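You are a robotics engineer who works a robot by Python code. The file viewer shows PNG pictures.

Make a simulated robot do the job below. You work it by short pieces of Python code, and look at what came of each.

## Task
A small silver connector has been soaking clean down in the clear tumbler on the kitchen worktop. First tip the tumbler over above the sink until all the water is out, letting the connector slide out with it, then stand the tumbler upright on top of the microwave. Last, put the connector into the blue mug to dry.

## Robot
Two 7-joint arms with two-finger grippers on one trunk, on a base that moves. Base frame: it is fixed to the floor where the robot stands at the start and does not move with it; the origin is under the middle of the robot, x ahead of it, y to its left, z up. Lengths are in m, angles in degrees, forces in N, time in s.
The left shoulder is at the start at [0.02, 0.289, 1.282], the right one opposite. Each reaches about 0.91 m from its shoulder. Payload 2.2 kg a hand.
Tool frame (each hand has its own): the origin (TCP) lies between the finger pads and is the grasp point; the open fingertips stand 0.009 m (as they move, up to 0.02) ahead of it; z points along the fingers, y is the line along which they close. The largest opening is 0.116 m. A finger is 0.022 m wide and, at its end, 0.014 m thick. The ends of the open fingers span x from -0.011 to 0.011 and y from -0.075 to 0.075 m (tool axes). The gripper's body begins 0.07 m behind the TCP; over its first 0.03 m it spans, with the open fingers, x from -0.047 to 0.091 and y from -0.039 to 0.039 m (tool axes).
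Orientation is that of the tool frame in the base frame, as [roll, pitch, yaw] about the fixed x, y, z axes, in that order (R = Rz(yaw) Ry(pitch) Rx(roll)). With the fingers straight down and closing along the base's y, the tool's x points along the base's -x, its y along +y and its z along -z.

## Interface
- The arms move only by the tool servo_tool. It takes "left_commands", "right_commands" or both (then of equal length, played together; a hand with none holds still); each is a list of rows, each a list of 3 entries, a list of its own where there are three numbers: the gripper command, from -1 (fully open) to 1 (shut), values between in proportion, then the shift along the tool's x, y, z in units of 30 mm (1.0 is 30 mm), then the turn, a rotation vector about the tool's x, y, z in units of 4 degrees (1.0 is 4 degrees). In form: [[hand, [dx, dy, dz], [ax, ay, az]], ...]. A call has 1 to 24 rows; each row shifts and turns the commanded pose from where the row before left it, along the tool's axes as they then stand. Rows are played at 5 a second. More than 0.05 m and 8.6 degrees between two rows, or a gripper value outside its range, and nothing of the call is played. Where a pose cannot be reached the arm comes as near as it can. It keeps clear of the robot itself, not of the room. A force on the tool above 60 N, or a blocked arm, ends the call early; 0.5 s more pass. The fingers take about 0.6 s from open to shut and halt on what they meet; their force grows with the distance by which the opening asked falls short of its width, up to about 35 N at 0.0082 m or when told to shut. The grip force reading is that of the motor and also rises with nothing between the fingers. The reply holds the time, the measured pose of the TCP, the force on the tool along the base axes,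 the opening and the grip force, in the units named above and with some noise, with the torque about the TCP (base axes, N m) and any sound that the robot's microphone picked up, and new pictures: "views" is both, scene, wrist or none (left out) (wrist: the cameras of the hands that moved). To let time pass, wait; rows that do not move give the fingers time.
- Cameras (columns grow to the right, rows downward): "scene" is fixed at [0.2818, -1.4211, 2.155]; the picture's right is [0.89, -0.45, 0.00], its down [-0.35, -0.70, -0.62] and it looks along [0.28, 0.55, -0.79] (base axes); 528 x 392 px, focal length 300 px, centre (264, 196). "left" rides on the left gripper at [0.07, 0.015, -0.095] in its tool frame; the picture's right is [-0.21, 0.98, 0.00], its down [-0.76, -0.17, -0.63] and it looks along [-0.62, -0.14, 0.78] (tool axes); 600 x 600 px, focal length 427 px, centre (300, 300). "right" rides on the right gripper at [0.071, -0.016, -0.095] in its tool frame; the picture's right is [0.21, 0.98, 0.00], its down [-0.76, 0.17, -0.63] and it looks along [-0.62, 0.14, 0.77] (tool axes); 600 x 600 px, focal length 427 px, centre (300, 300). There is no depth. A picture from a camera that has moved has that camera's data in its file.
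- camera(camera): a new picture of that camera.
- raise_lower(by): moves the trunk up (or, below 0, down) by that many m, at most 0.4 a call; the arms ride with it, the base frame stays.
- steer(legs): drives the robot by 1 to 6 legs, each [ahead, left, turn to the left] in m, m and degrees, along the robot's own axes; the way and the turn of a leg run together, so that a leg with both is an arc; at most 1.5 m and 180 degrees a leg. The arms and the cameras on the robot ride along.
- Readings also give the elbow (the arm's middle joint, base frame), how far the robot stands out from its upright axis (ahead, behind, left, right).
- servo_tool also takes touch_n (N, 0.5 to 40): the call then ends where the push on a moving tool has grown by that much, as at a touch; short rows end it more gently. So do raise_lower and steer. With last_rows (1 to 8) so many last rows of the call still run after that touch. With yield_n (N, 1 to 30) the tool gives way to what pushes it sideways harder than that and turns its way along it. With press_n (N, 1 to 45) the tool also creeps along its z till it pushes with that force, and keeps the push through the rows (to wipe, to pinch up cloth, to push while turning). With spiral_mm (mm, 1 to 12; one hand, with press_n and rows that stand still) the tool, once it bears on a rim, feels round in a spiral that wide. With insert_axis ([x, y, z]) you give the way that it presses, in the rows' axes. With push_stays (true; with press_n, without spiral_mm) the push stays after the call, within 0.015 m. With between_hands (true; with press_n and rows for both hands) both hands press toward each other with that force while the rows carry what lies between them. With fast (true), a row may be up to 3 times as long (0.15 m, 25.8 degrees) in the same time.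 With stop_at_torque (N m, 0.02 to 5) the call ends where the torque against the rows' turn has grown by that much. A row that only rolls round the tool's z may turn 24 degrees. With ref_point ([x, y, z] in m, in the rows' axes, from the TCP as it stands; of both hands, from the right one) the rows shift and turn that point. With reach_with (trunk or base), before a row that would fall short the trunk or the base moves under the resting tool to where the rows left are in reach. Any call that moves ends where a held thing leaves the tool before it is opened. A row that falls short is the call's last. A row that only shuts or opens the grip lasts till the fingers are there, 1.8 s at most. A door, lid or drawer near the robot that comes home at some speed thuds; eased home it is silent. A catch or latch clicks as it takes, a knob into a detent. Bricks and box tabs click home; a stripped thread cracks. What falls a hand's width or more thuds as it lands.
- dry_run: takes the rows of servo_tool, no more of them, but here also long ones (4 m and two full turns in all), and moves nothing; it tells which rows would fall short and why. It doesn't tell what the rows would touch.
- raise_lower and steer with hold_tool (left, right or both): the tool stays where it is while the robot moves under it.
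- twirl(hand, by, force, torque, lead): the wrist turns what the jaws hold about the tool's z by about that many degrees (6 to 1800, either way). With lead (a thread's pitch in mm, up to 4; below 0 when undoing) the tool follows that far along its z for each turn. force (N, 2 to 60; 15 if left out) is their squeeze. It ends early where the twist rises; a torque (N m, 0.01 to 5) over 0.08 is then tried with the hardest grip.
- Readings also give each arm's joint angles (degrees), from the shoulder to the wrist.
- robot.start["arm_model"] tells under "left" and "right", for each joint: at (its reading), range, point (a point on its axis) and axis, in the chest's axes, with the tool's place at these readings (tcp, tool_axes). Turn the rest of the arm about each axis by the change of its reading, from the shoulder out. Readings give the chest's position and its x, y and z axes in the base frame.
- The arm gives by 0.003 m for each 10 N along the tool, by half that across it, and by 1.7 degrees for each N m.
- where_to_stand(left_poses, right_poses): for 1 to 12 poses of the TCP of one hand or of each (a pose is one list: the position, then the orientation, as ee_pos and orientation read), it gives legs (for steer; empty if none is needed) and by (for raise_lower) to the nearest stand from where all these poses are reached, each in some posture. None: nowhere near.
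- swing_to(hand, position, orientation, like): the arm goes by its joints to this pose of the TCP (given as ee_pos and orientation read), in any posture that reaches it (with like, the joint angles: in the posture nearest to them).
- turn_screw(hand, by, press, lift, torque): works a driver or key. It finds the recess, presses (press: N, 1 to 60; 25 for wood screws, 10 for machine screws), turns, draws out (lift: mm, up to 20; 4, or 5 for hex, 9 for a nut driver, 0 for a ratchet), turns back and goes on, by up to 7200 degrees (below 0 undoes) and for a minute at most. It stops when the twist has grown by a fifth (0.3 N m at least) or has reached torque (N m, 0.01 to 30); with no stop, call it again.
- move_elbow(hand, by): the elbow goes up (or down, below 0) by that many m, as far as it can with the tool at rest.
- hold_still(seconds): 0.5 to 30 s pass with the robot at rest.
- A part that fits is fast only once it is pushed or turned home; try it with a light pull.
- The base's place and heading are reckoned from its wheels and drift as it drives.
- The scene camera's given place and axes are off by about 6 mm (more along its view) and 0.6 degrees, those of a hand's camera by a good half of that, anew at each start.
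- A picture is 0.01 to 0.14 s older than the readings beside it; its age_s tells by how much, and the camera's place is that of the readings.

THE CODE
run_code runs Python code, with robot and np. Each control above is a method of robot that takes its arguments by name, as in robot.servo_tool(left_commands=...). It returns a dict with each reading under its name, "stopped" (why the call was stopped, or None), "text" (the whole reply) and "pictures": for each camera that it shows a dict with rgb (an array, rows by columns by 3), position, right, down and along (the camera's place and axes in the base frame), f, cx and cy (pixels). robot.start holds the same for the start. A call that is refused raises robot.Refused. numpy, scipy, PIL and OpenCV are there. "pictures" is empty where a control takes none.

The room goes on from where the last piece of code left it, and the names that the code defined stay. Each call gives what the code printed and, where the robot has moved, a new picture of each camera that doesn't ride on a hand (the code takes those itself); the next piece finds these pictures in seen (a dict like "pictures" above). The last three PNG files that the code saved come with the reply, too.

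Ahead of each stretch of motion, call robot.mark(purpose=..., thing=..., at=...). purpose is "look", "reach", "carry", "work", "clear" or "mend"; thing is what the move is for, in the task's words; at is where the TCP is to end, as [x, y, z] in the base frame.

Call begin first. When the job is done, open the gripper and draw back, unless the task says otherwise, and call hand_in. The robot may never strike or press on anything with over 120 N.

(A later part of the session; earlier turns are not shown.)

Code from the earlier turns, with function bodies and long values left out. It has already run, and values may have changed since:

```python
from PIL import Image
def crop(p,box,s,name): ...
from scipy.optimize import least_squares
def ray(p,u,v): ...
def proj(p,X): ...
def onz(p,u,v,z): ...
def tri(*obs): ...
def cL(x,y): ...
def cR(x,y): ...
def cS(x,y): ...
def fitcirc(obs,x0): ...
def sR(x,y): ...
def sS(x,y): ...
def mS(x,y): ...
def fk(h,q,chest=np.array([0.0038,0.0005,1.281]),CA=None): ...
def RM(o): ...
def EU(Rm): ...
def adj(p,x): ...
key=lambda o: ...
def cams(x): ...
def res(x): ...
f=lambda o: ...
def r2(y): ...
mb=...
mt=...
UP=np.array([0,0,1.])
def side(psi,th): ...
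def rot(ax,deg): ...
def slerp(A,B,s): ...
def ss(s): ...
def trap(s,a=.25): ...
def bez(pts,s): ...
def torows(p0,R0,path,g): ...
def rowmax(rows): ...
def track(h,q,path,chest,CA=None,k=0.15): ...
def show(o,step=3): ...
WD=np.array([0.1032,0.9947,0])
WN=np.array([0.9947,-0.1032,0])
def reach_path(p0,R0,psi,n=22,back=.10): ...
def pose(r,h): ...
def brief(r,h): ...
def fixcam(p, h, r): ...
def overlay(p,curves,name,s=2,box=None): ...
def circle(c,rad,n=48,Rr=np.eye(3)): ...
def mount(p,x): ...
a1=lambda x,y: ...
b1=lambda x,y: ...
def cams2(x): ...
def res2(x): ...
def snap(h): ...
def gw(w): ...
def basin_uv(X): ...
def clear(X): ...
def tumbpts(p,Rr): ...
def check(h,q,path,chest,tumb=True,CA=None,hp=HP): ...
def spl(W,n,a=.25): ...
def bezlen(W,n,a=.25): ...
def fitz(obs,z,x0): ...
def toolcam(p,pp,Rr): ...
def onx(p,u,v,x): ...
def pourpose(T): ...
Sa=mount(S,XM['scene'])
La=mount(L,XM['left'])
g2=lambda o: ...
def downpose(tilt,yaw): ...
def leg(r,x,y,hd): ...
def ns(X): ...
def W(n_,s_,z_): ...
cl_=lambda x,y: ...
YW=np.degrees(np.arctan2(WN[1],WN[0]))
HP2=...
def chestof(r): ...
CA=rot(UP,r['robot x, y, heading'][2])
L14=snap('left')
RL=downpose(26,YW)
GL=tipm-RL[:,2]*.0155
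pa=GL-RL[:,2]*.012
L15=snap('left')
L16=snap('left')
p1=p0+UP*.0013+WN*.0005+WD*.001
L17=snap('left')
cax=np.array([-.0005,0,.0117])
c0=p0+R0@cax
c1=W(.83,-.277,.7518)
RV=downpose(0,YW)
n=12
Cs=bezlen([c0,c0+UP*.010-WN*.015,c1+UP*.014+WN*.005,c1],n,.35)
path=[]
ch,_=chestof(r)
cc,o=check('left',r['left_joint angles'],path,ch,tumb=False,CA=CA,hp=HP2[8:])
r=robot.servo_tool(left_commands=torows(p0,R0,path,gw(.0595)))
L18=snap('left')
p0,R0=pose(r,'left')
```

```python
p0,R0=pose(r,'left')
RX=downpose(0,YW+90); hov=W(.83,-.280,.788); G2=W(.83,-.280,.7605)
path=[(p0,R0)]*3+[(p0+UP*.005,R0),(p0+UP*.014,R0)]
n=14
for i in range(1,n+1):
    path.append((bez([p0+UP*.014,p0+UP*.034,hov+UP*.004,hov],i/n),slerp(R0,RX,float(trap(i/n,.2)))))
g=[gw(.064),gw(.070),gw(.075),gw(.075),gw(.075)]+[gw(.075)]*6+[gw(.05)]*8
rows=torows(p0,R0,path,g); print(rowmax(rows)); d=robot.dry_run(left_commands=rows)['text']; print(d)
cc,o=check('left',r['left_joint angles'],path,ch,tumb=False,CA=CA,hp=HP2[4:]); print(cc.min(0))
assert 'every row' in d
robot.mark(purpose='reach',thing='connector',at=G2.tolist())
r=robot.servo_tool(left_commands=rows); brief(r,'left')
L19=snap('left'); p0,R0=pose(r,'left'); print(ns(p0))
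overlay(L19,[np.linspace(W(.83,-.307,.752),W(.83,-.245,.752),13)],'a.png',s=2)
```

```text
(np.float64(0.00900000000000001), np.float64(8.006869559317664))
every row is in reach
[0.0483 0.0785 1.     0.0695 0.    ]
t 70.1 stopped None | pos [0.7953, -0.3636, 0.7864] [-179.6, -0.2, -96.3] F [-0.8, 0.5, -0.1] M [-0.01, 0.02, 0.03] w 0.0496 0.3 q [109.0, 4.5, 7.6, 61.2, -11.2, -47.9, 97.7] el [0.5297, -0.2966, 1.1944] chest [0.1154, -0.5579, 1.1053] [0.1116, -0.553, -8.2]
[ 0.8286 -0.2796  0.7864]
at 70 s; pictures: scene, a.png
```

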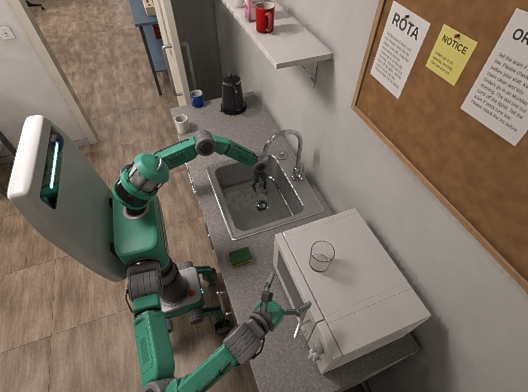

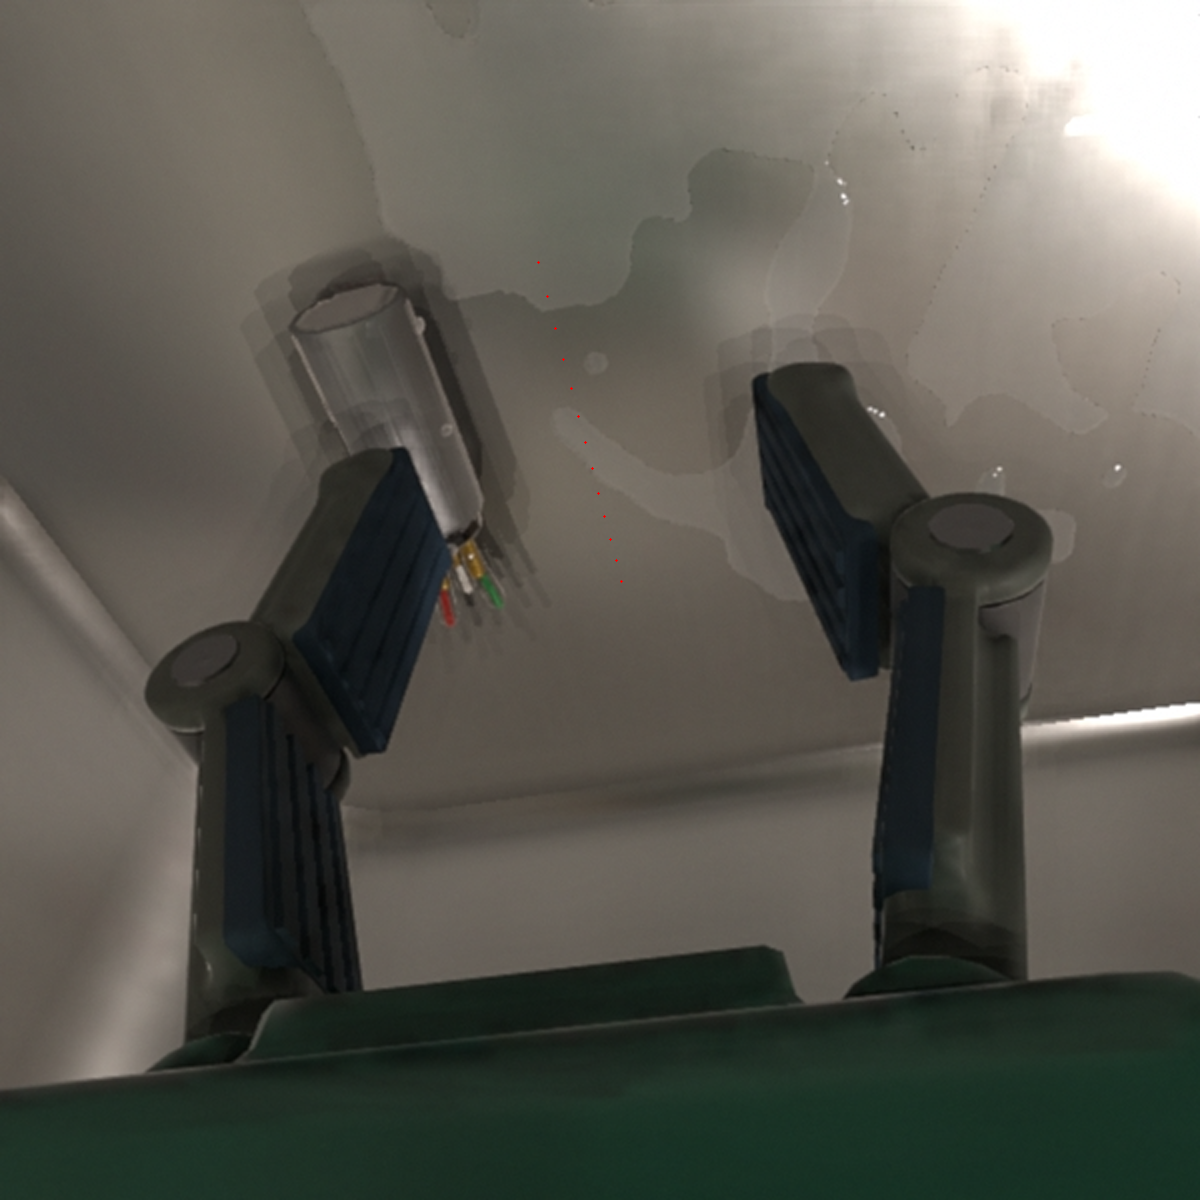

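```python
L20=snap('left')
print([ns(onz(L19,u/2,v/2,.752)) for u,v in [(348,310),(450,528),(470,612)]])
overlay(L20,[np.linspace(W(.83,-.307,.752),W(.83,-.245,.752),13)],'a.png',s=2)
```

```text
[array([ 0.8606, -0.3063,  0.752 ]), array([ 0.8585, -0.2641,  0.752 ]), array([ 0.8612, -0.2438,  0.752 ])]
at 70 s; pictures: a.png
```

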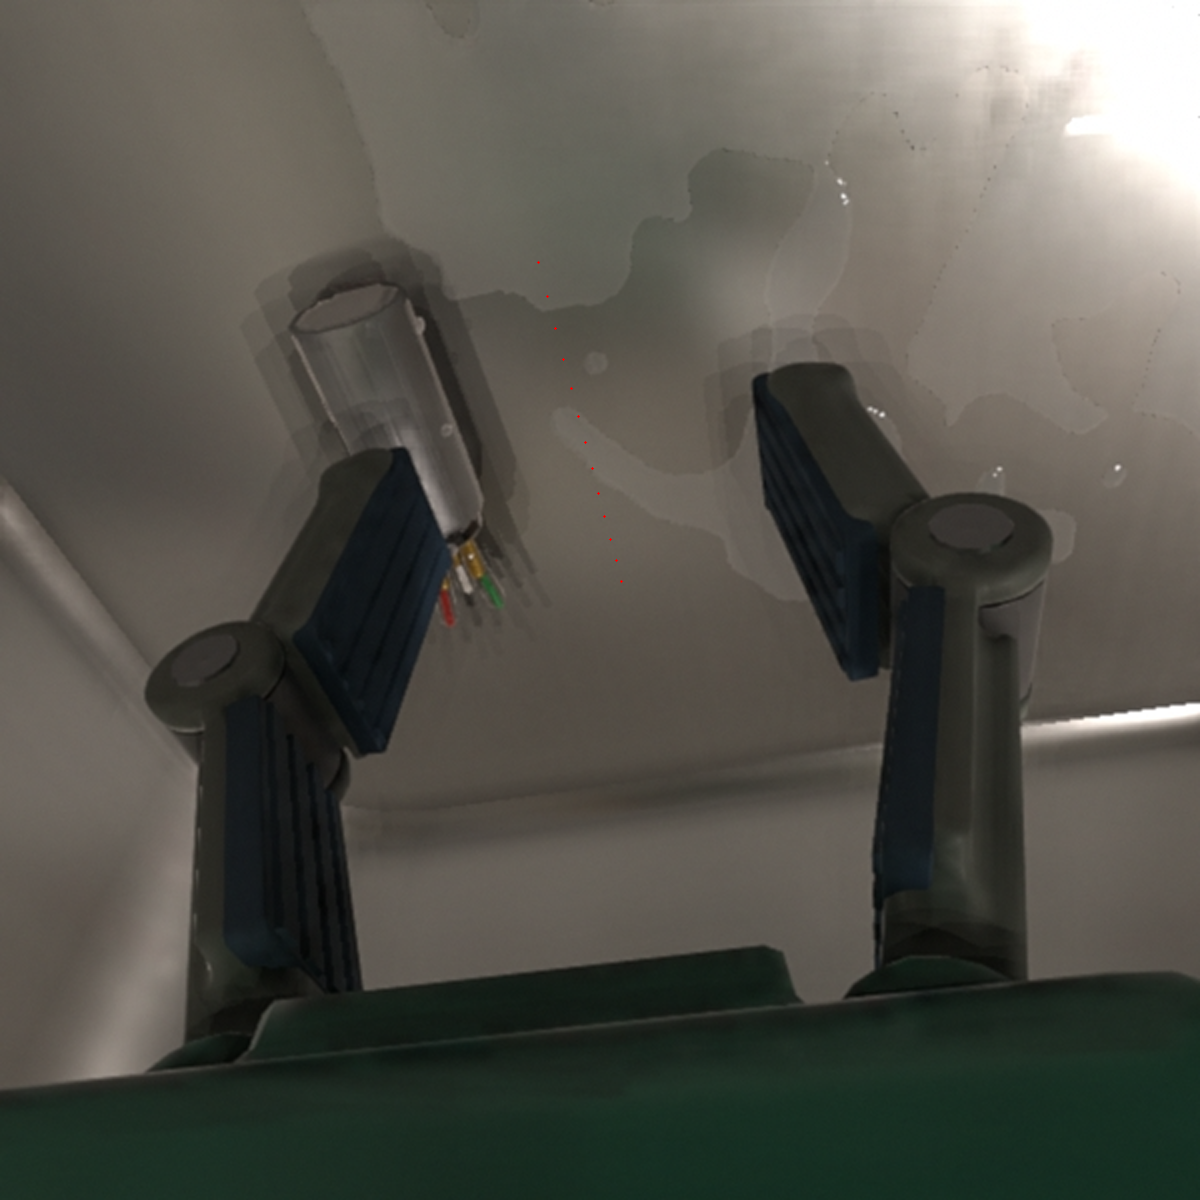

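```python
G2=W(.8598,-.279,.7612)
p0,R0=pose(r,'left')
n=8
Ps=bezlen([p0,W(.86,-.279,.790),W(.86,-.279,.785),G2],n,.35)
path=[(Ps[i],slerp(R0,RX,(i+1)/n)) for i in range(n)]+[(G2,RX)]*5
g=[gw(.05)]*n+[gw(.038),gw(.026),gw(.018),gw(.012),gw(.012)]
rows=torows(p0,R0,path,g); d=robot.dry_run(left_commands=rows)['text']; print(d); print(np.array([ns(p) for p in Ps]))
assert 'every row' in d
robot.mark(purpose='reach',thing='connector',at=G2.tolist())
r=robot.servo_tool(left_commands=rows); brief(r,'left')
L21=snap('left'); p0,R0=pose(r,'left'); print(ns(p0))
Image.fromarray(L21['rgb']).resize((1200,1200),Image.BICUBIC).save('a.png')
```

```text
every row is in reach
[[ 0.8304 -0.2796  0.7866]
 [ 0.8357 -0.2795  0.7871]
 [ 0.8446 -0.2793  0.7874]
 [ 0.8543 -0.2791  0.7854]
 [ 0.8593 -0.279   0.7772]
 [ 0.8599 -0.279   0.7683]
 [ 0.8599 -0.279   0.763 ]
 [ 0.8599 -0.279   0.7612]]
t 74.0 stopped None | pos [0.8278, -0.3656, 0.7608] [179.5, 0.2, -95.8] F [-0.3, -0.2, 1.8] M [-0.02, -0.01, 0.0] w 0.016 21.2 q [99.1, 3.3, 7.9, 43.7, -10.1, -56.2, 96.2] el [0.5327, -0.3082, 1.1357] chest [0.1154, -0.5579, 1.1053] [0.1116, -0.553, -8.2]
[ 0.8611 -0.2782  0.7608]
at 74 s; pictures: scene, a.png
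```

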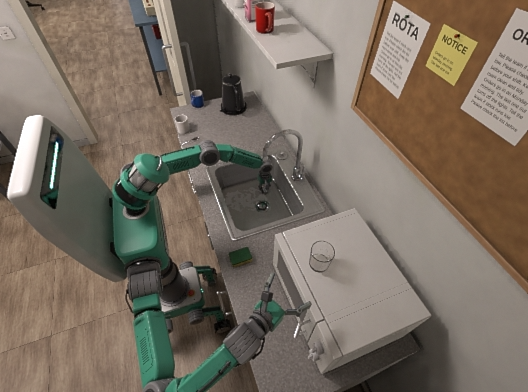

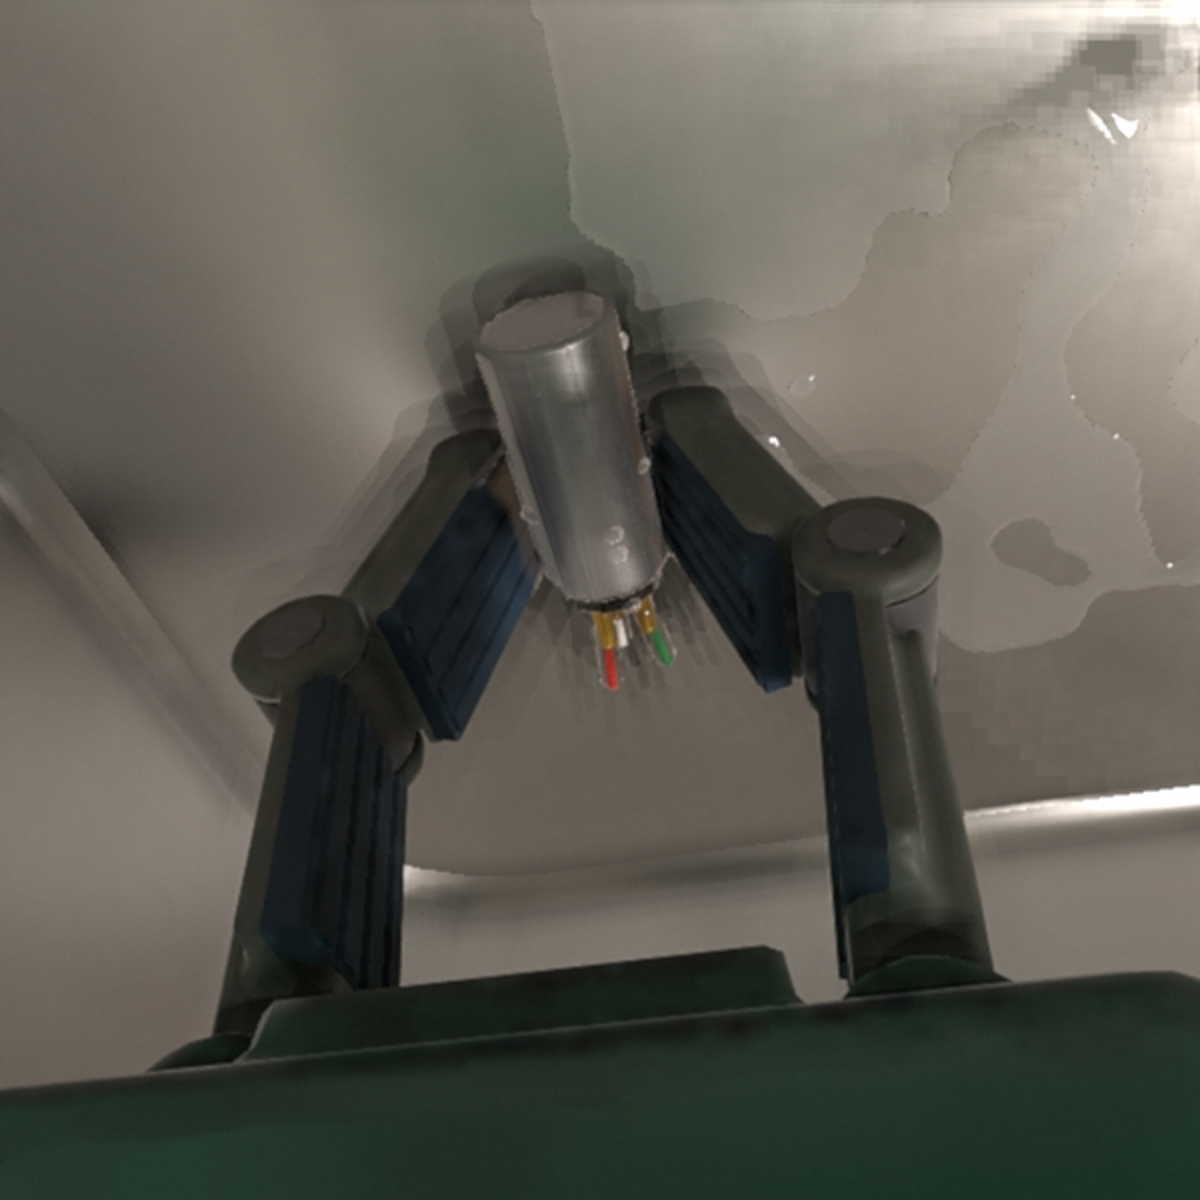

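```python
mb2=[(La if p['f']>400 else Sa,u,v) for p,u,v in mb]; mt2=[(La if p['f']>400 else Sa,u,v) for p,u,v in mt]
cb=fitz(mb2,.913,[.7,.42,.04]); ct=fitcirc(mt2,[.7,.42,1.0,.04]); print(cb,ct,ns(np.r_[cb[0][:2],0]),ns(ct[0][:3]))
p0,R0=pose(r,'left')
TL=toolcam(L21,p0,R0)
def ony(p,u,v,k,val): o,d=ray(p,u,v); return (o+d*(val-o[k])/d[k])*1000
print('flat end',ony(TL,543/2,322/2,2,.009),'shoulder',ony(TL,615/2,580/2,2,.009),'green',ony(TL,670/2,663/2,2,.009),'red',ony(TL,613/2,686/2,2,.003))
print('outer',onx(TL,430/2,460/2,.011),onx(TL,725/2,398/2,.011),onx(TL,345/2,597/2,.011),onx(TL,820/2,510/2,.011),'disc',onx(TL,232/2,660/2,.011),onx(TL,941/2,545/2,.011))
RMUG=downpose(30,YW+90); PRE=W(.70,.156,1.078)
n=24
Ps=bezlen([p0,p0+UP*.16,W(.72,-.30,1.02),W(.69,-.25,1.12),W(.70,-.08,1.085),PRE],n,.25)
path=[(Ps[i],slerp(R0,RMUG,float(ss((i+1-12)/12)))) for i in range(n)]
HP3=np.vstack([[[x,y,.016] for x in(-.035,.03) for y in(-.022,.022)],[[x,y,-.025] for x in(-.013,.013) for y in(-.045,.045)],HP2[8:]])
ch,_=chestof(r); cc,o=check('left',r['left_joint angles'],path,ch,tumb=False,CA=CA,hp=HP3)
for (pn,Rn),c,oo in list(zip(path,cc,o))[1::2]: print(ns(pn),c.round(3),oo[0].round(0),ns(oo[2]))
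rows=torows(p0,R0,path,gw(.012)); print(rowmax(rows)); print(robot.dry_run(left_commands=rows)['text'])
```

```text
(array([0.698 , 0.4223, 0.038 ]), np.float64(3.2443297620678413)) (array([0.7044, 0.4255, 1.0007, 0.0416]), np.float64(0.3577817506977695)) [0.6507 0.4921 0.    ] [0.6568 0.4959 1.0007]
flat end [28.3832  2.7227  9.    ] shoulder [-14.0419   3.2638   9.    ] green [-33.6745   8.7902   9.    ] red [-31.0498  -0.6488   3.    ]
outer [ 11.     -18.8228  11.9462] [11.     24.0392 13.1906] [ 11.     -24.7284 -17.6068] [ 11.      31.1205 -16.9166] disc [ 11.     -36.3752 -25.7984] [ 11.      41.2423 -26.4396]
[ 0.8607 -0.2783  0.7742] [0.015 0.055 1.    0.089 0.   ] [ 99.   3.   8.  43. -11. -58.  96.] [ 0.5637 -0.2527  1.1363]
[ 0.8551 -0.279   0.814 ] [0.045 0.087 1.    0.065 0.   ] [106.   4.   9.  49. -12. -58.  97.] [ 0.5583 -0.249   1.1757]
[ 0.8334 -0.2801  0.8773] [0.067 0.151 1.    0.055 0.   ] [116.   5.   9.  60. -12. -58.  99.] [ 0.5388 -0.2425  1.2415]
[ 0.7951 -0.2759  0.9478] [0.083 0.216 1.    0.05  0.   ] [129.   6.   9.  73. -13. -58. 100.] [ 0.5011 -0.2314  1.3113]
[ 0.7525 -0.2545  1.0121] [0.099 0.267 1.    0.035 0.   ] [141.   9.   8.  83. -14. -60. 100.] [ 0.4532 -0.2109  1.3655]
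[ 0.7191 -0.2009  1.0601] [0.127 0.303 1.    0.097 0.   ] [149.  14.   4.  88. -17. -63.  97.] [ 0.4093 -0.1754  1.3947]
[ 0.7043 -0.1251  1.081 ] [0.147 0.321 1.    0.169 0.   ] [153.  19.  -1.  87. -21. -66.  91.] [ 0.3874 -0.1438  1.3993]
[ 0.7    -0.045   1.0854] [0.148 0.324 1.    0.237 0.   ] [153.  21.  -8.  83. -25. -67.  86.] [ 0.3845 -0.1268  1.3942]
[0.6995 0.0354 1.0833] [0.143 0.317 1.    0.304 0.   ] [151.  23. -14.  79. -29. -64.  80.] [ 0.3931 -0.1159  1.3833]
[0.6999 0.1024 1.0801] [0.137 0.305 1.    0.355 0.   ] [148.  23. -20.  74. -32. -61.  77.] [ 0.4062 -0.1094  1.3701]
[0.7    0.1426 1.0784] [0.133 0.295 1.    0.372 0.   ] [145.  23. -24.  72. -33. -57.  75.] [ 0.4175 -0.1096  1.361 ]
[0.7001 0.156  1.078 ] [0.132 0.291 1.    0.378 0.   ] [144.  22. -26.  71. -33. -55.  75.] [ 0.4236 -0.1134  1.3578]
(np.float64(0.04022364173831538), np.float64(3.69111523009682))
every row is in reach
at 74 s; pictures: scene
```

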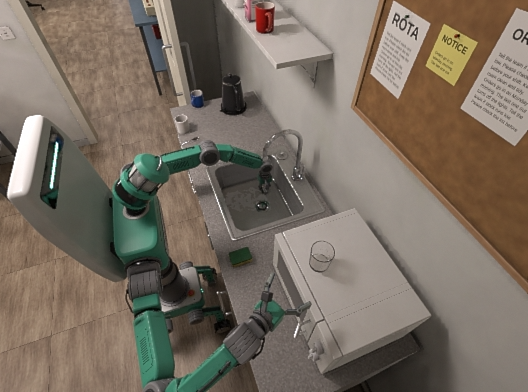

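```python
Ps=bezlen([p0,p0+UP*.15,W(.73,-.26,.99),W(.69,-.19,1.11),W(.70,-.06,1.085),PRE],n,.25)
path=[(Ps[i],slerp(R0,RMUG,float(ss((i+1-12)/12)))) for i in range(n)]
cc,o=check('left',r['left_joint angles'],path,ch,tumb=False,CA=CA,hp=HP3); print(cc[3:].min(0))
assert cc[3:,0].min()>.035 and cc[:,3].min()>.045
rows=torows(p0,R0,path,gw(.012)); print(rowmax(rows))
robot.mark(purpose='carry',thing='connector',at=W(.657,.49,1.0).tolist())
r=robot.servo_tool(left_commands=rows); brief(r,'left')
L22=snap('left'); Image.fromarray(L22['rgb']).resize((1200,1200),Image.BICUBIC).save('a.png')
```

```text
[0.0451 0.0849 1.     0.0527 0.    ]
(np.float64(0.038108083611012145), np.float64(3.69111523009682))
t 79.4 stopped None | pos [0.7101, 0.0826, 1.0788] [-179.7, 29.9, -95.6] F [-0.2, -0.2, -0.8] M [0.04, 0.02, -0.03] w 0.016 20.9 q [146.4, 24.7, -22.7, 73.1, -38.7, -55.9, 78.5] el [0.4, -0.1407, 1.3652] chest [0.1149, -0.5552, 1.1106] [0.1117, -0.553, -8.2]
at 79 s; pictures: scene, a.png
```

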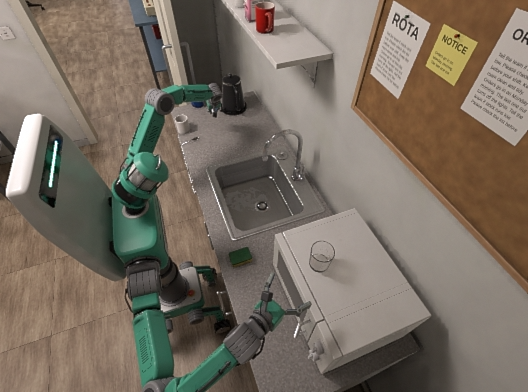

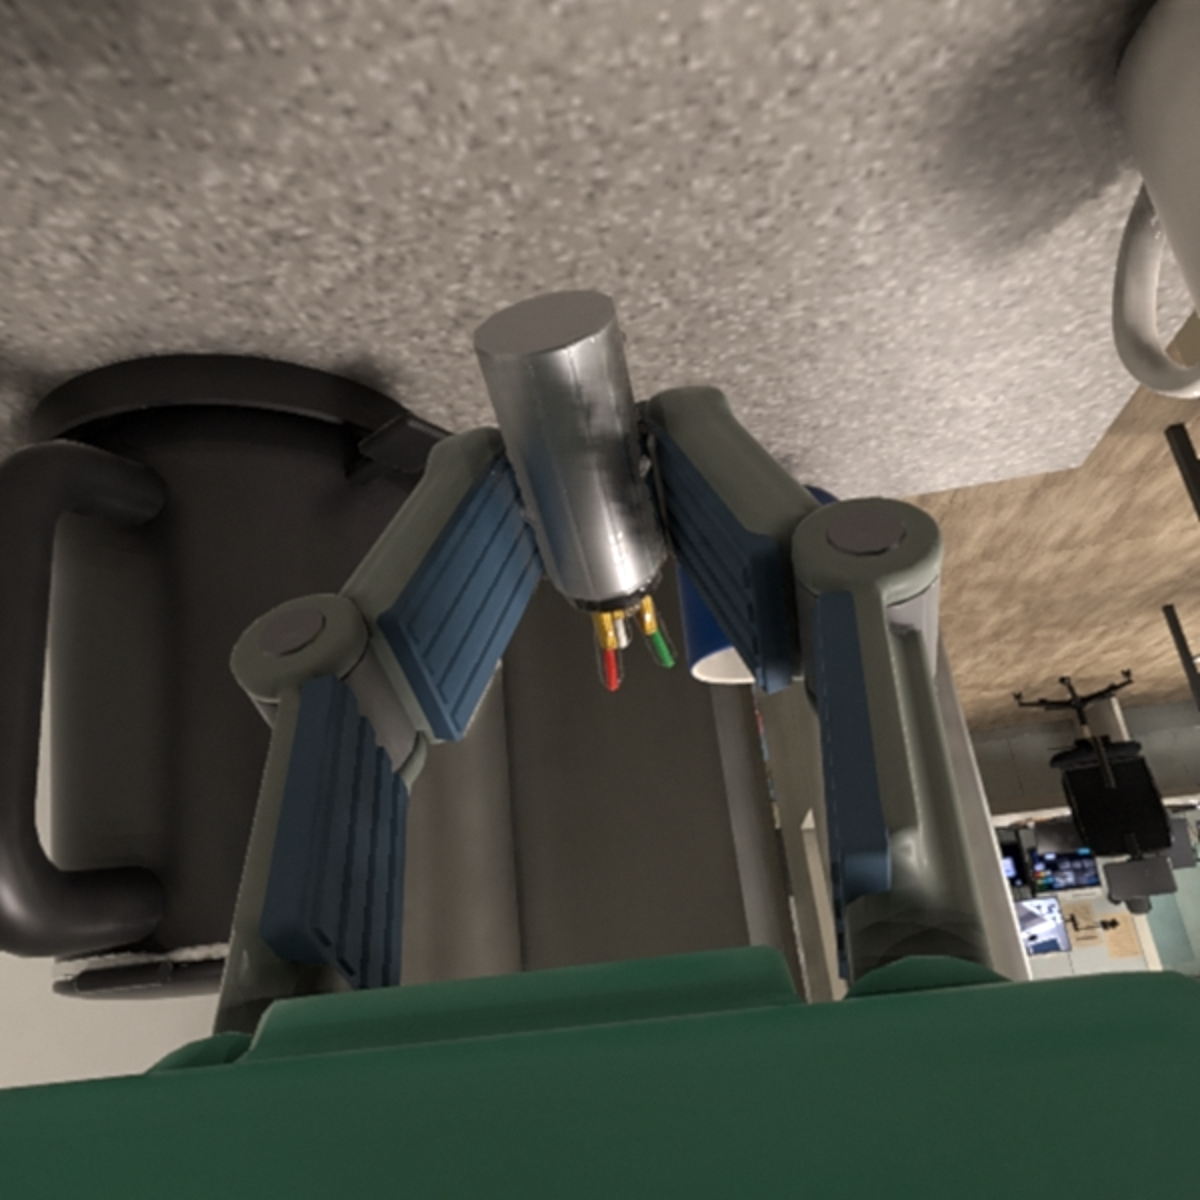

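```python
x0,y0,h0=r['robot x, y, heading']; dv=W(-.04,.32,0)
lg=leg(r,x0+dv[0],y0+dv[1],h0); print(lg)
r=robot.steer(legs=[lg]); brief(r,'left')
p0,R0=pose(r,'left'); print(ns(p0))
MUG=np.array([.7044,.4255,1.0007])
L23=snap('left'); overlay(L23,[circle(MUG,.0416)],'a.png',s=2)
S23=snap('scene'); crop(S23,(160,60,260,150),10,'b.png')
```

```text
[-0.052682978778395825, 0.31817078757647616, 0.0]
t 82.1 stopped None | pos [0.7028, 0.3984, 1.0777] [-179.7, 29.8, -95.5] F [-0.2, -0.3, 0.6] M [0.0, -0.02, 0.01] w 0.016 20.3 q [146.4, 24.8, -22.7, 73.2, -38.7, -55.9, 78.6] el [0.3899, 0.174, 1.3672] chest [0.1084, -0.2407, 1.1084] [0.106, -0.2416, -8.0]
[0.658  0.4688 1.0777]
at 82 s; pictures: scene, a.png, b.png
```

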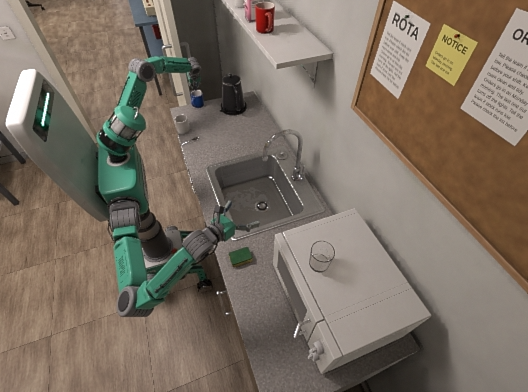

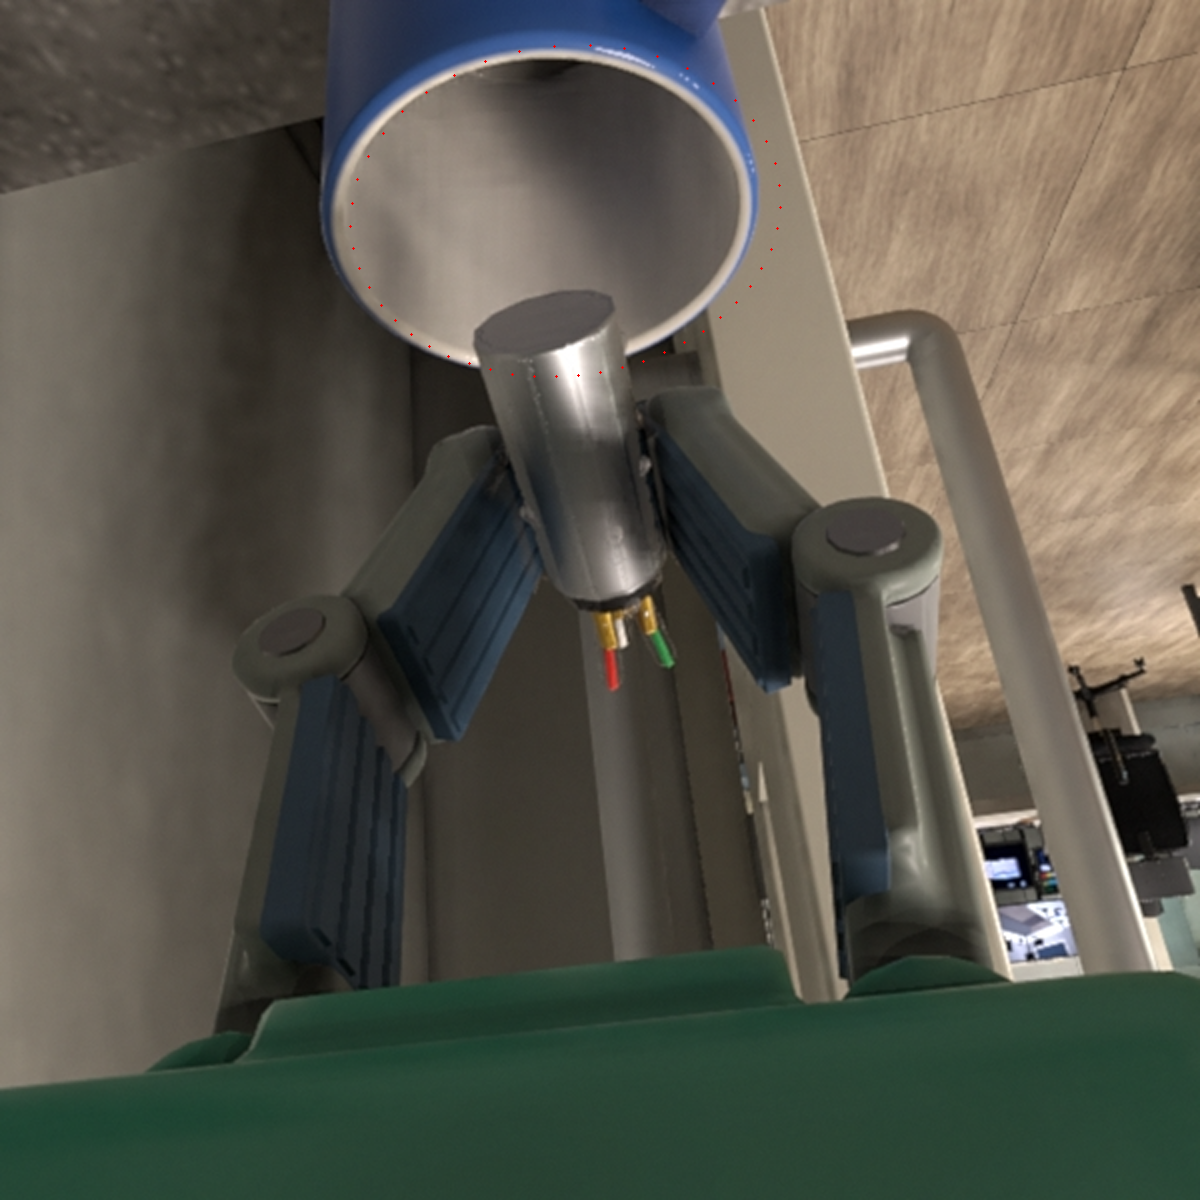

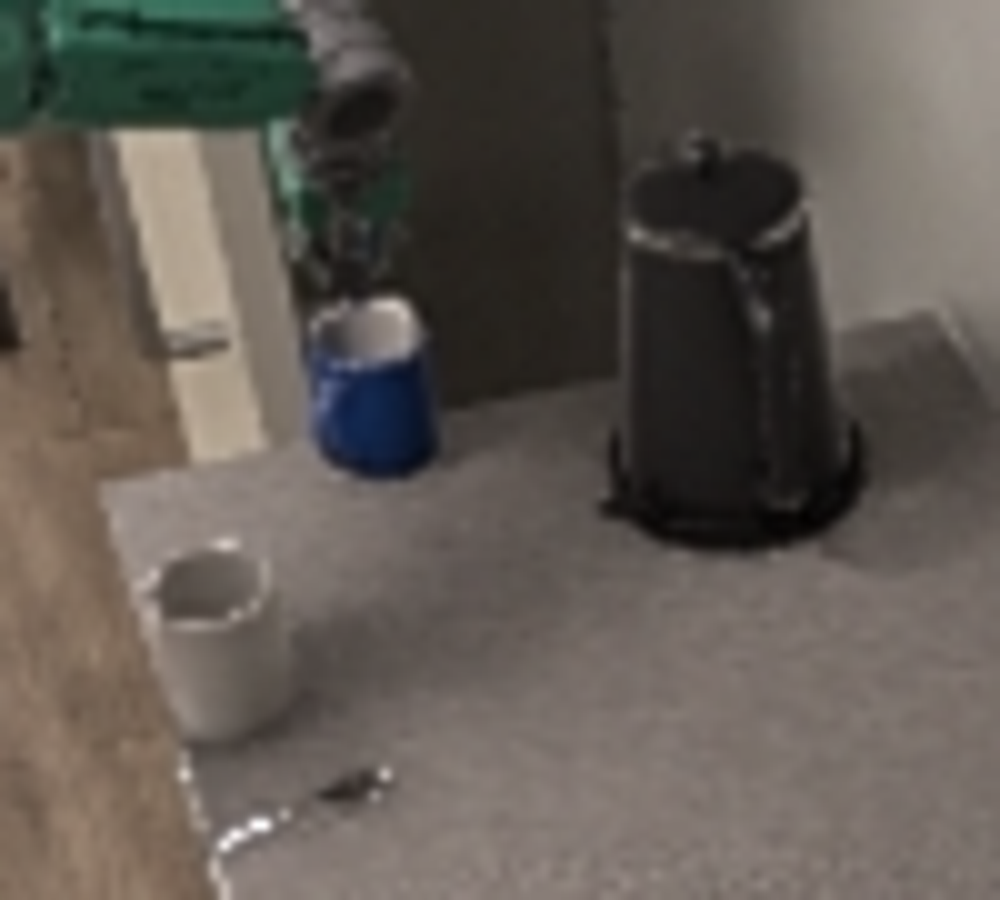

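```python
wo=[(331,215),(340,170),(380,115),(440,72),(500,54),(560,49),(620,60),(680,88),(725,130),(750,190),(745,240),(715,292),(670,330),(630,352),(470,364),(420,347),(370,310),(342,265)]
o23=[(L23,u/2,v/2) for u,v in wo]
o22=[(L22,u/2,v/2) for u,v in [(691,672),(700,659),(725,648),(703,681),(725,685),(752,684)]]
crop(L22,(320,230,440,360),7,'a.png')
for z in (.995,1.0,1.005):
    c,e=fitz(o23,z,[.7,.42,.04]); print(z,ns(np.r_[c[:2],z]),c[2],e)
c,e=fitcirc(o23+o22,[.7,.42,1.0,.04]); print(ns(c[:3]),c[3],e)
c,e=fitcirc(o23+mt2[:5],[.7,.42,1.0,.04]); print(ns(c[:3]),c[3],e)
c,e=fitcirc(o23+o22+mt2,[.7,.42,1.0,.04]); print(ns(c[:3]),c[3],e)
wi=[(L23,u/2,v/2) for u,v in [(345,200),(390,120),(470,70),(560,59),(660,88),(725,150),(740,200),(715,275),(660,322)]]
print('inner',fitz(wi,c[2]-.002,[.7,.42,.04]))
```

```text
0.995 [0.6622 0.4998 0.995 ] 0.04185338398387992 0.2482176130218253
1.0 [0.6614 0.4946 1.    ] 0.040264618419553276 0.23879520655064296
1.005 [0.6605 0.4895 1.005 ] 0.03867585285485414 0.2293728000794607
[0.6598 0.4843 1.0101] 0.037204490777488095 1.5618772580012237
[0.6622 0.5002 0.9945] 0.042011868723031254 0.5986613985478961
[0.6597 0.4847 1.0099] 0.0372814165010802 1.903273253449578
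inner (array([0.706 , 0.4145, 0.0351]), np.float64(0.4086118360389863))
at 82 s; pictures: a.png
```

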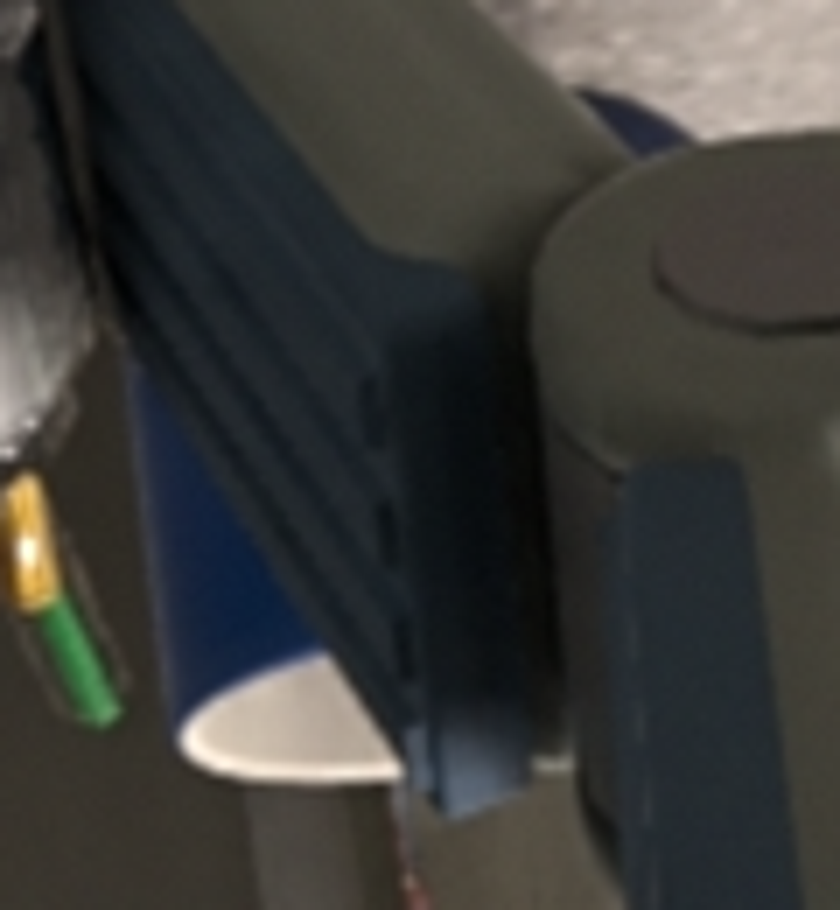

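```python
o22=[(L22,320+x/7,230+y/7) for x,y in [(178,742),(200,708),(260,675),(325,652),(210,772),(280,783),(400,782)]]
def fitimg(groups,x0):
    def rs(x):
        out=[]; Cc=circle(x[:3],x[3],1500)
        for j,(obs,sg,sp) in enumerate(groups):
            dx=x[4+3*j:7+3*j]; out+=list(dx/np.array(sp))
            uv=proj(obs[0][0],Cc+dx); cen=uv.mean(0)
            for p,u,v in obs:
                d=np.linalg.norm(uv-[u,v],axis=1); i=d.argmin(); t=uv[(i+1)%1500]-uv[i-1]; t/=np.linalg.norm(t)
                w=np.array([u,v])-uv[i]; out.append((t[0]*w[1]-t[1]*w[0])/sg)
        return np.array(out)
    s=least_squares(rs,np.r_[x0,np.zeros(3*len(groups))],x_scale=.01,diff_step=None); return s.x,s.fun
for gs in ([(o23,.7,[1e-4]*3),(o22,.7,[.005,.005,.0015])],[(o23,.7,[1e-4]*3),(o22,.7,[.005,.005,.0015]),(mt2[:5],.7,[.006,.006,.002]),(mt2[5:],.7,[.008,.008,.005])]):
    x,fu=fitimg(gs,[.708,.423,1.0,.04]); print(ns(x[:3]),x[3],x[4:].round(4),np.std(fu))
MUG=x[:3]; print('inner',fitz(wi,x[2]-.002,[.7,.42,.04]))
```

```text
[0.6598 0.4855 1.009 ] 0.03746788222121458 [-0.     -0.     -0.      0.0008  0.      0.0007] 0.6598273434763877
[0.6602 0.488  1.0066] 0.03823805592948388 [ 0.     -0.     -0.      0.0002  0.003   0.0016 -0.006   0.0019 -0.0004
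 -0.0072 -0.0007 -0.0008] 0.6211280797855302
inner (array([0.7069, 0.4178, 0.0361]), np.float64(0.4200587560826401))
at 82 s; pictures: none, as the robot has not moved
```

```python
p0,R0=pose(r,'left')
REL=W(.6628,.4835,1.014); mid=REL+UP*.024
n=6
path=[(bez([p0,mid+UP*.015,mid],float(trap(i/n,.35))),slerp(R0,RMUG,i/n)) for i in range(1,n+1)]
robot.mark(purpose='carry',thing='connector',at=REL.tolist())
r=robot.servo_tool(left_commands=torows(p0,R0,path,gw(.012))); brief(r,'left')
p0,R0=pose(r,'left'); print(ns(p0))
L24=snap('left'); overlay(L24,[circle(MUG,.0382)],'a.png',s=2)
```

```text
t 83.8 stopped None | pos [0.7083, 0.413, 1.038] [-179.8, 29.9, -96.0] F [0.2, 0.5, -0.3] M [0.01, 0.0, 0.01] w 0.016 20.6 q [142.2, 26.6, -22.9, 72.4, -38.8, -51.7, 78.8] el [0.4088, 0.1869, 1.3463] chest [0.1087, -0.2399, 1.109] [0.1075, -0.2406, -8.4]
[0.6619 0.4839 1.038 ]
at 84 s; pictures: scene, a.png
```

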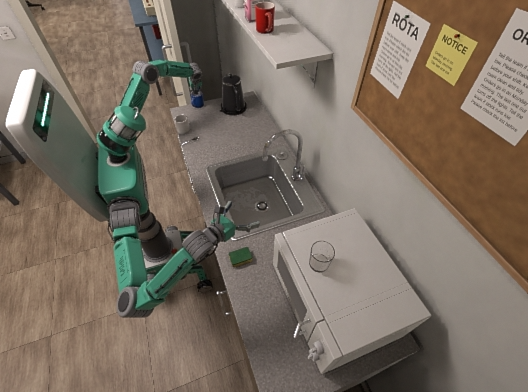

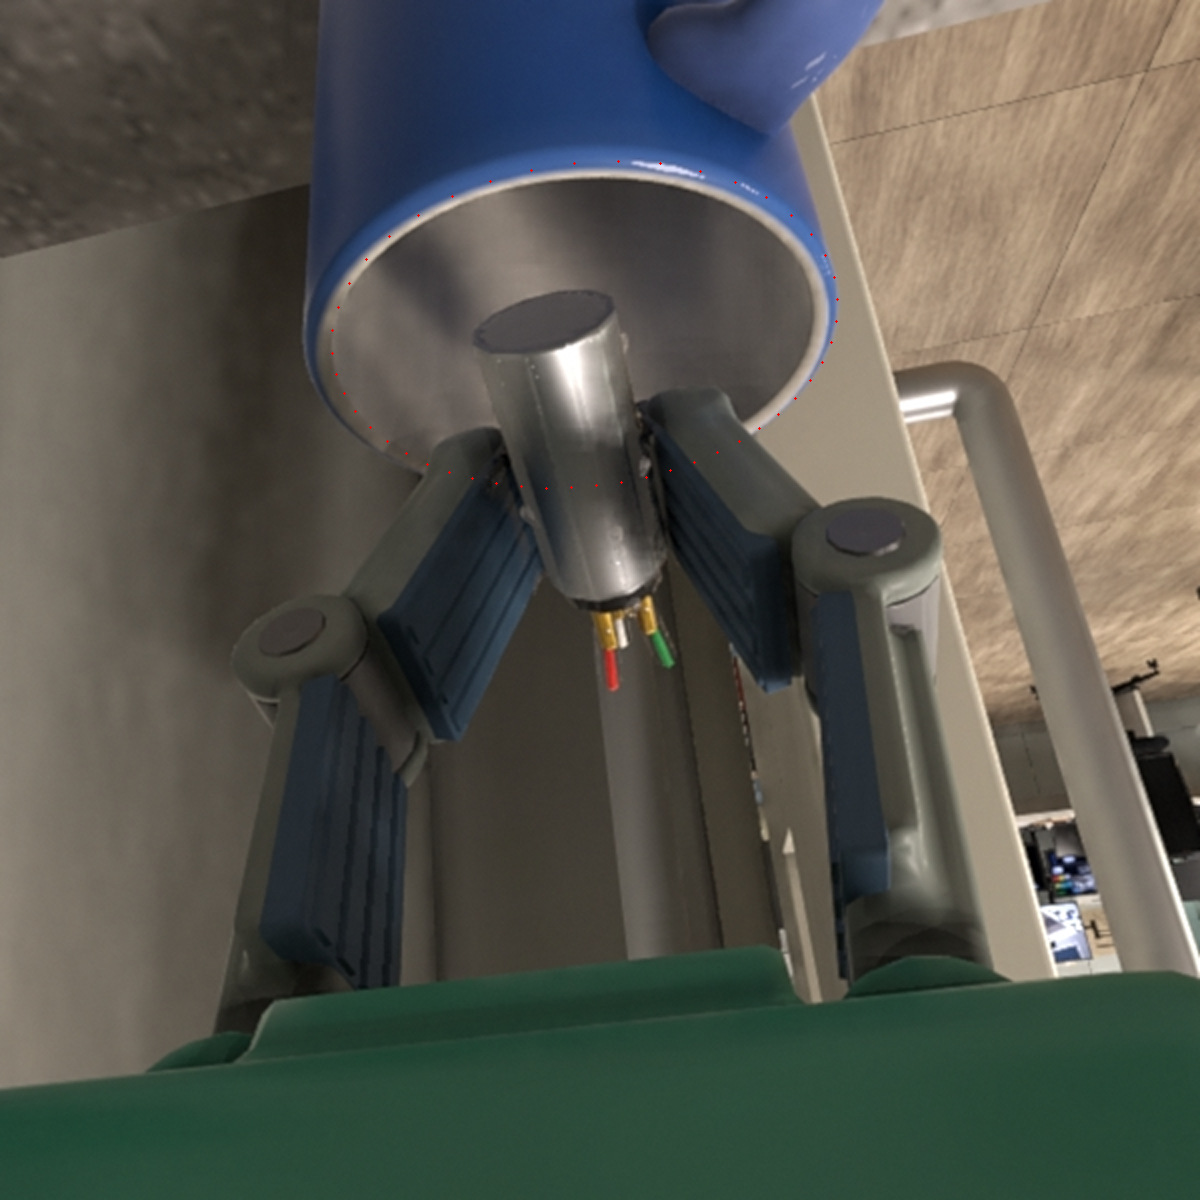

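```python
o24=[(L24,u/2,v/2) for u,v in [(315,340),(335,285),(390,235),(470,192),(560,171),(620,170),(700,183),(770,215),(815,260),(830,315),(812,375),(765,425),(415,468),(360,430),(328,390)]]
x,fu=fitimg([(o24,.7,[1e-4]*3),(o23,.7,[.0015,.0015,.001]),(o22,.7,[.005,.005,.0015])],[.708,.418,1.007,.038]); print(ns(x[:3]),x[3],x[4:].round(4),np.std(fu))
MUG=x[:3]; REL=MUG+W(.0027,-.003,.005); print(ns(REL))
p0,R0=pose(r,'left')
n=6
path=[(bez([p0,REL+UP*.012,REL],i/n),RMUG) for i in range(1,n+1)]
robot.mark(purpose='carry',thing='connector',at=REL.tolist())
r=robot.servo_tool(left_commands=torows(p0,R0,path,gw(.012)),touch_n=2.0); brief(r,'left')
p0,R0=pose(r,'left'); print(ns(p0))
L25=snap('left'); overlay(L25,[circle(MUG,x[3])],'a.png',s=2)
```

```text
[0.6614 0.4849 1.0098] 0.03736415612844657 [ 0.     -0.      0.     -0.0016  0.0004 -0.0005 -0.0008 -0.0008  0.0003] 0.9272463444637572
[0.6641 0.4819 1.0148]
t 85.4 stopped None | pos [0.709, 0.4098, 1.0141] [-179.9, 29.8, -95.6] F [0.2, 0.8, 0.0] M [0.02, -0.01, 0.0] w 0.016 20.8 q [139.9, 26.4, -23.1, 73.4, -38.5, -49.5, 80.7] el [0.4163, 0.1845, 1.3347] chest [0.1088, -0.2399, 1.109] [0.1075, -0.2406, -8.4]
[0.663  0.4808 1.0141]
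at 85 s; pictures: scene, a.png
```

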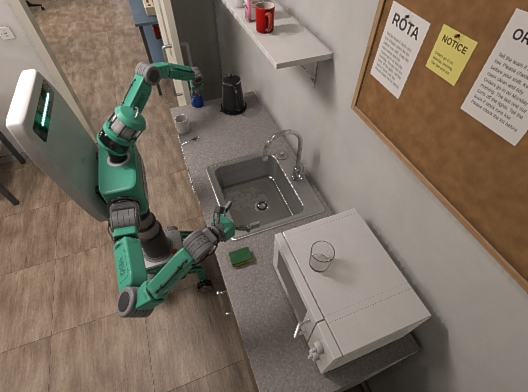

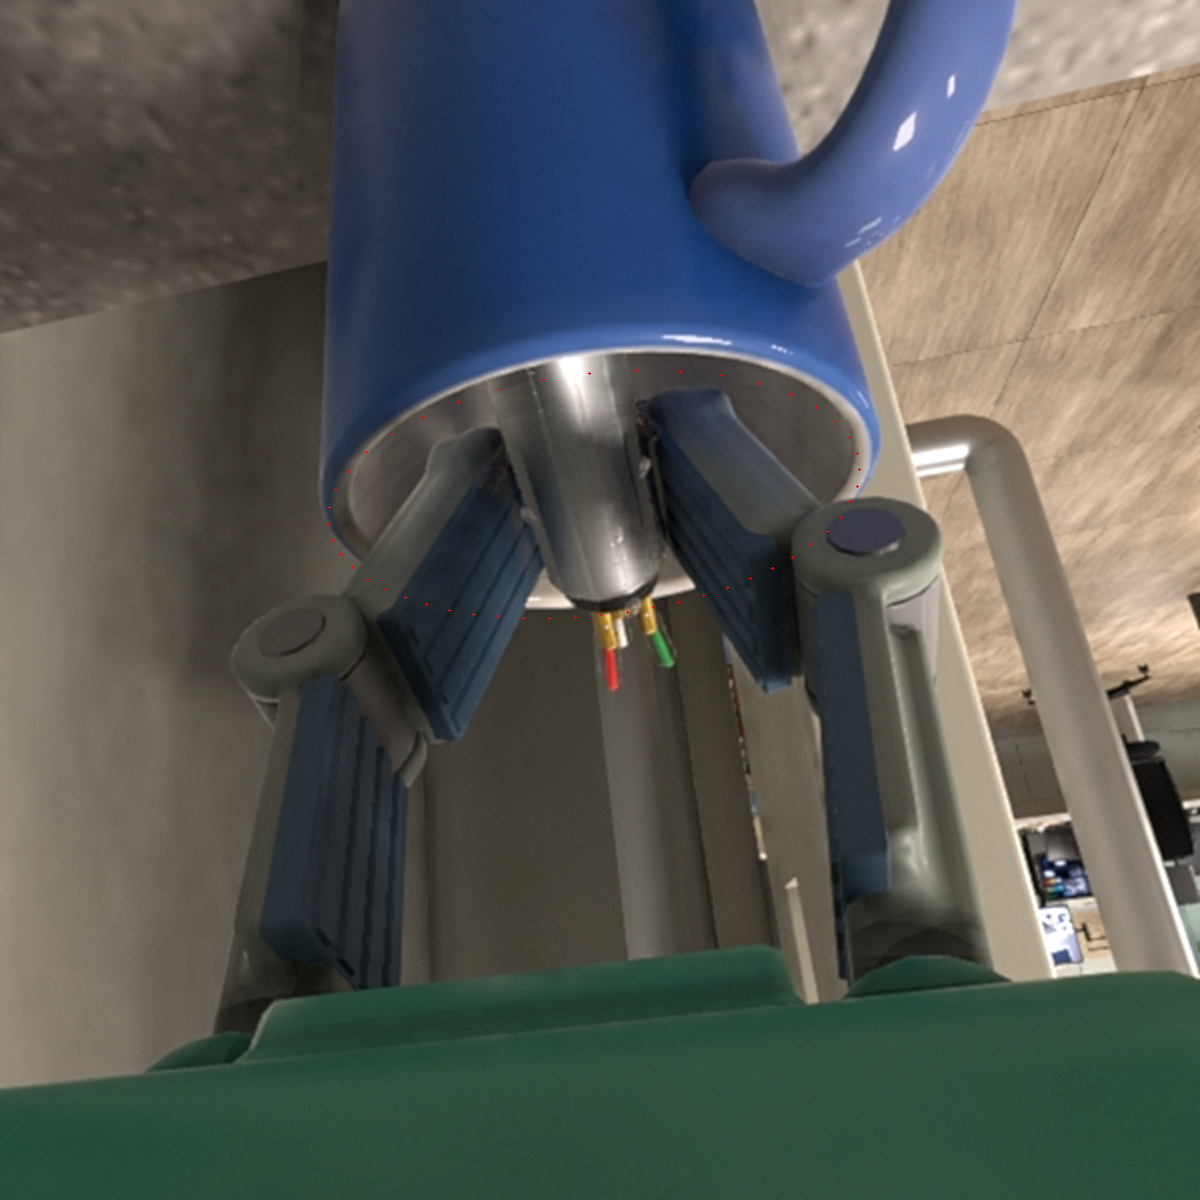

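```python
p0,R0=pose(r,'left')
p1=p0+W(.0005,.001,-.002)
robot.mark(purpose='clear',thing='connector',at=W(.62,.475,1.16).tolist())
r=robot.servo_tool(left_commands=torows(p0,R0,[(p1,R0)]*5,[gw(.012),gw(.021),gw(.027),gw(.027),gw(.027)])); brief(r,'left'); print(r['text'][-300:])
L26=snap('left'); Image.fromarray(L26['rgb']).resize((900,900),Image.BICUBIC).save('a.png')
```

```text
t 87.3 stopped None | pos [0.7119, 0.4107, 1.0127] [179.9, 30.0, -95.7] F [-0.4, -0.6, 0.4] M [0.0, 0.03, 0.01] w 0.0261 0.1 q [139.4, 26.6, -23.0, 72.8, -38.4, -49.5, 80.5] el [0.4191, 0.1813, 1.3348] chest [0.1087, -0.24, 1.109] [0.1075, -0.2406, -8.4]
 about the tool's z of: [260.0, -140.0]
trunk travel left (down, up): [-0.254, 0.236]
robot x, y, heading: [0.1075, -0.2406, -8.4]
stands out: [0.564, 0.304, 0.753, 0.725]
chest position: [0.1087, -0.24, 1.109]
chest axes: [[0.9897, -0.1428, -0.0032], [0.1428, 0.9898, 0.0007], [0.003, -0.0011, 1.0]]
at 87 s; pictures: scene, a.png
```

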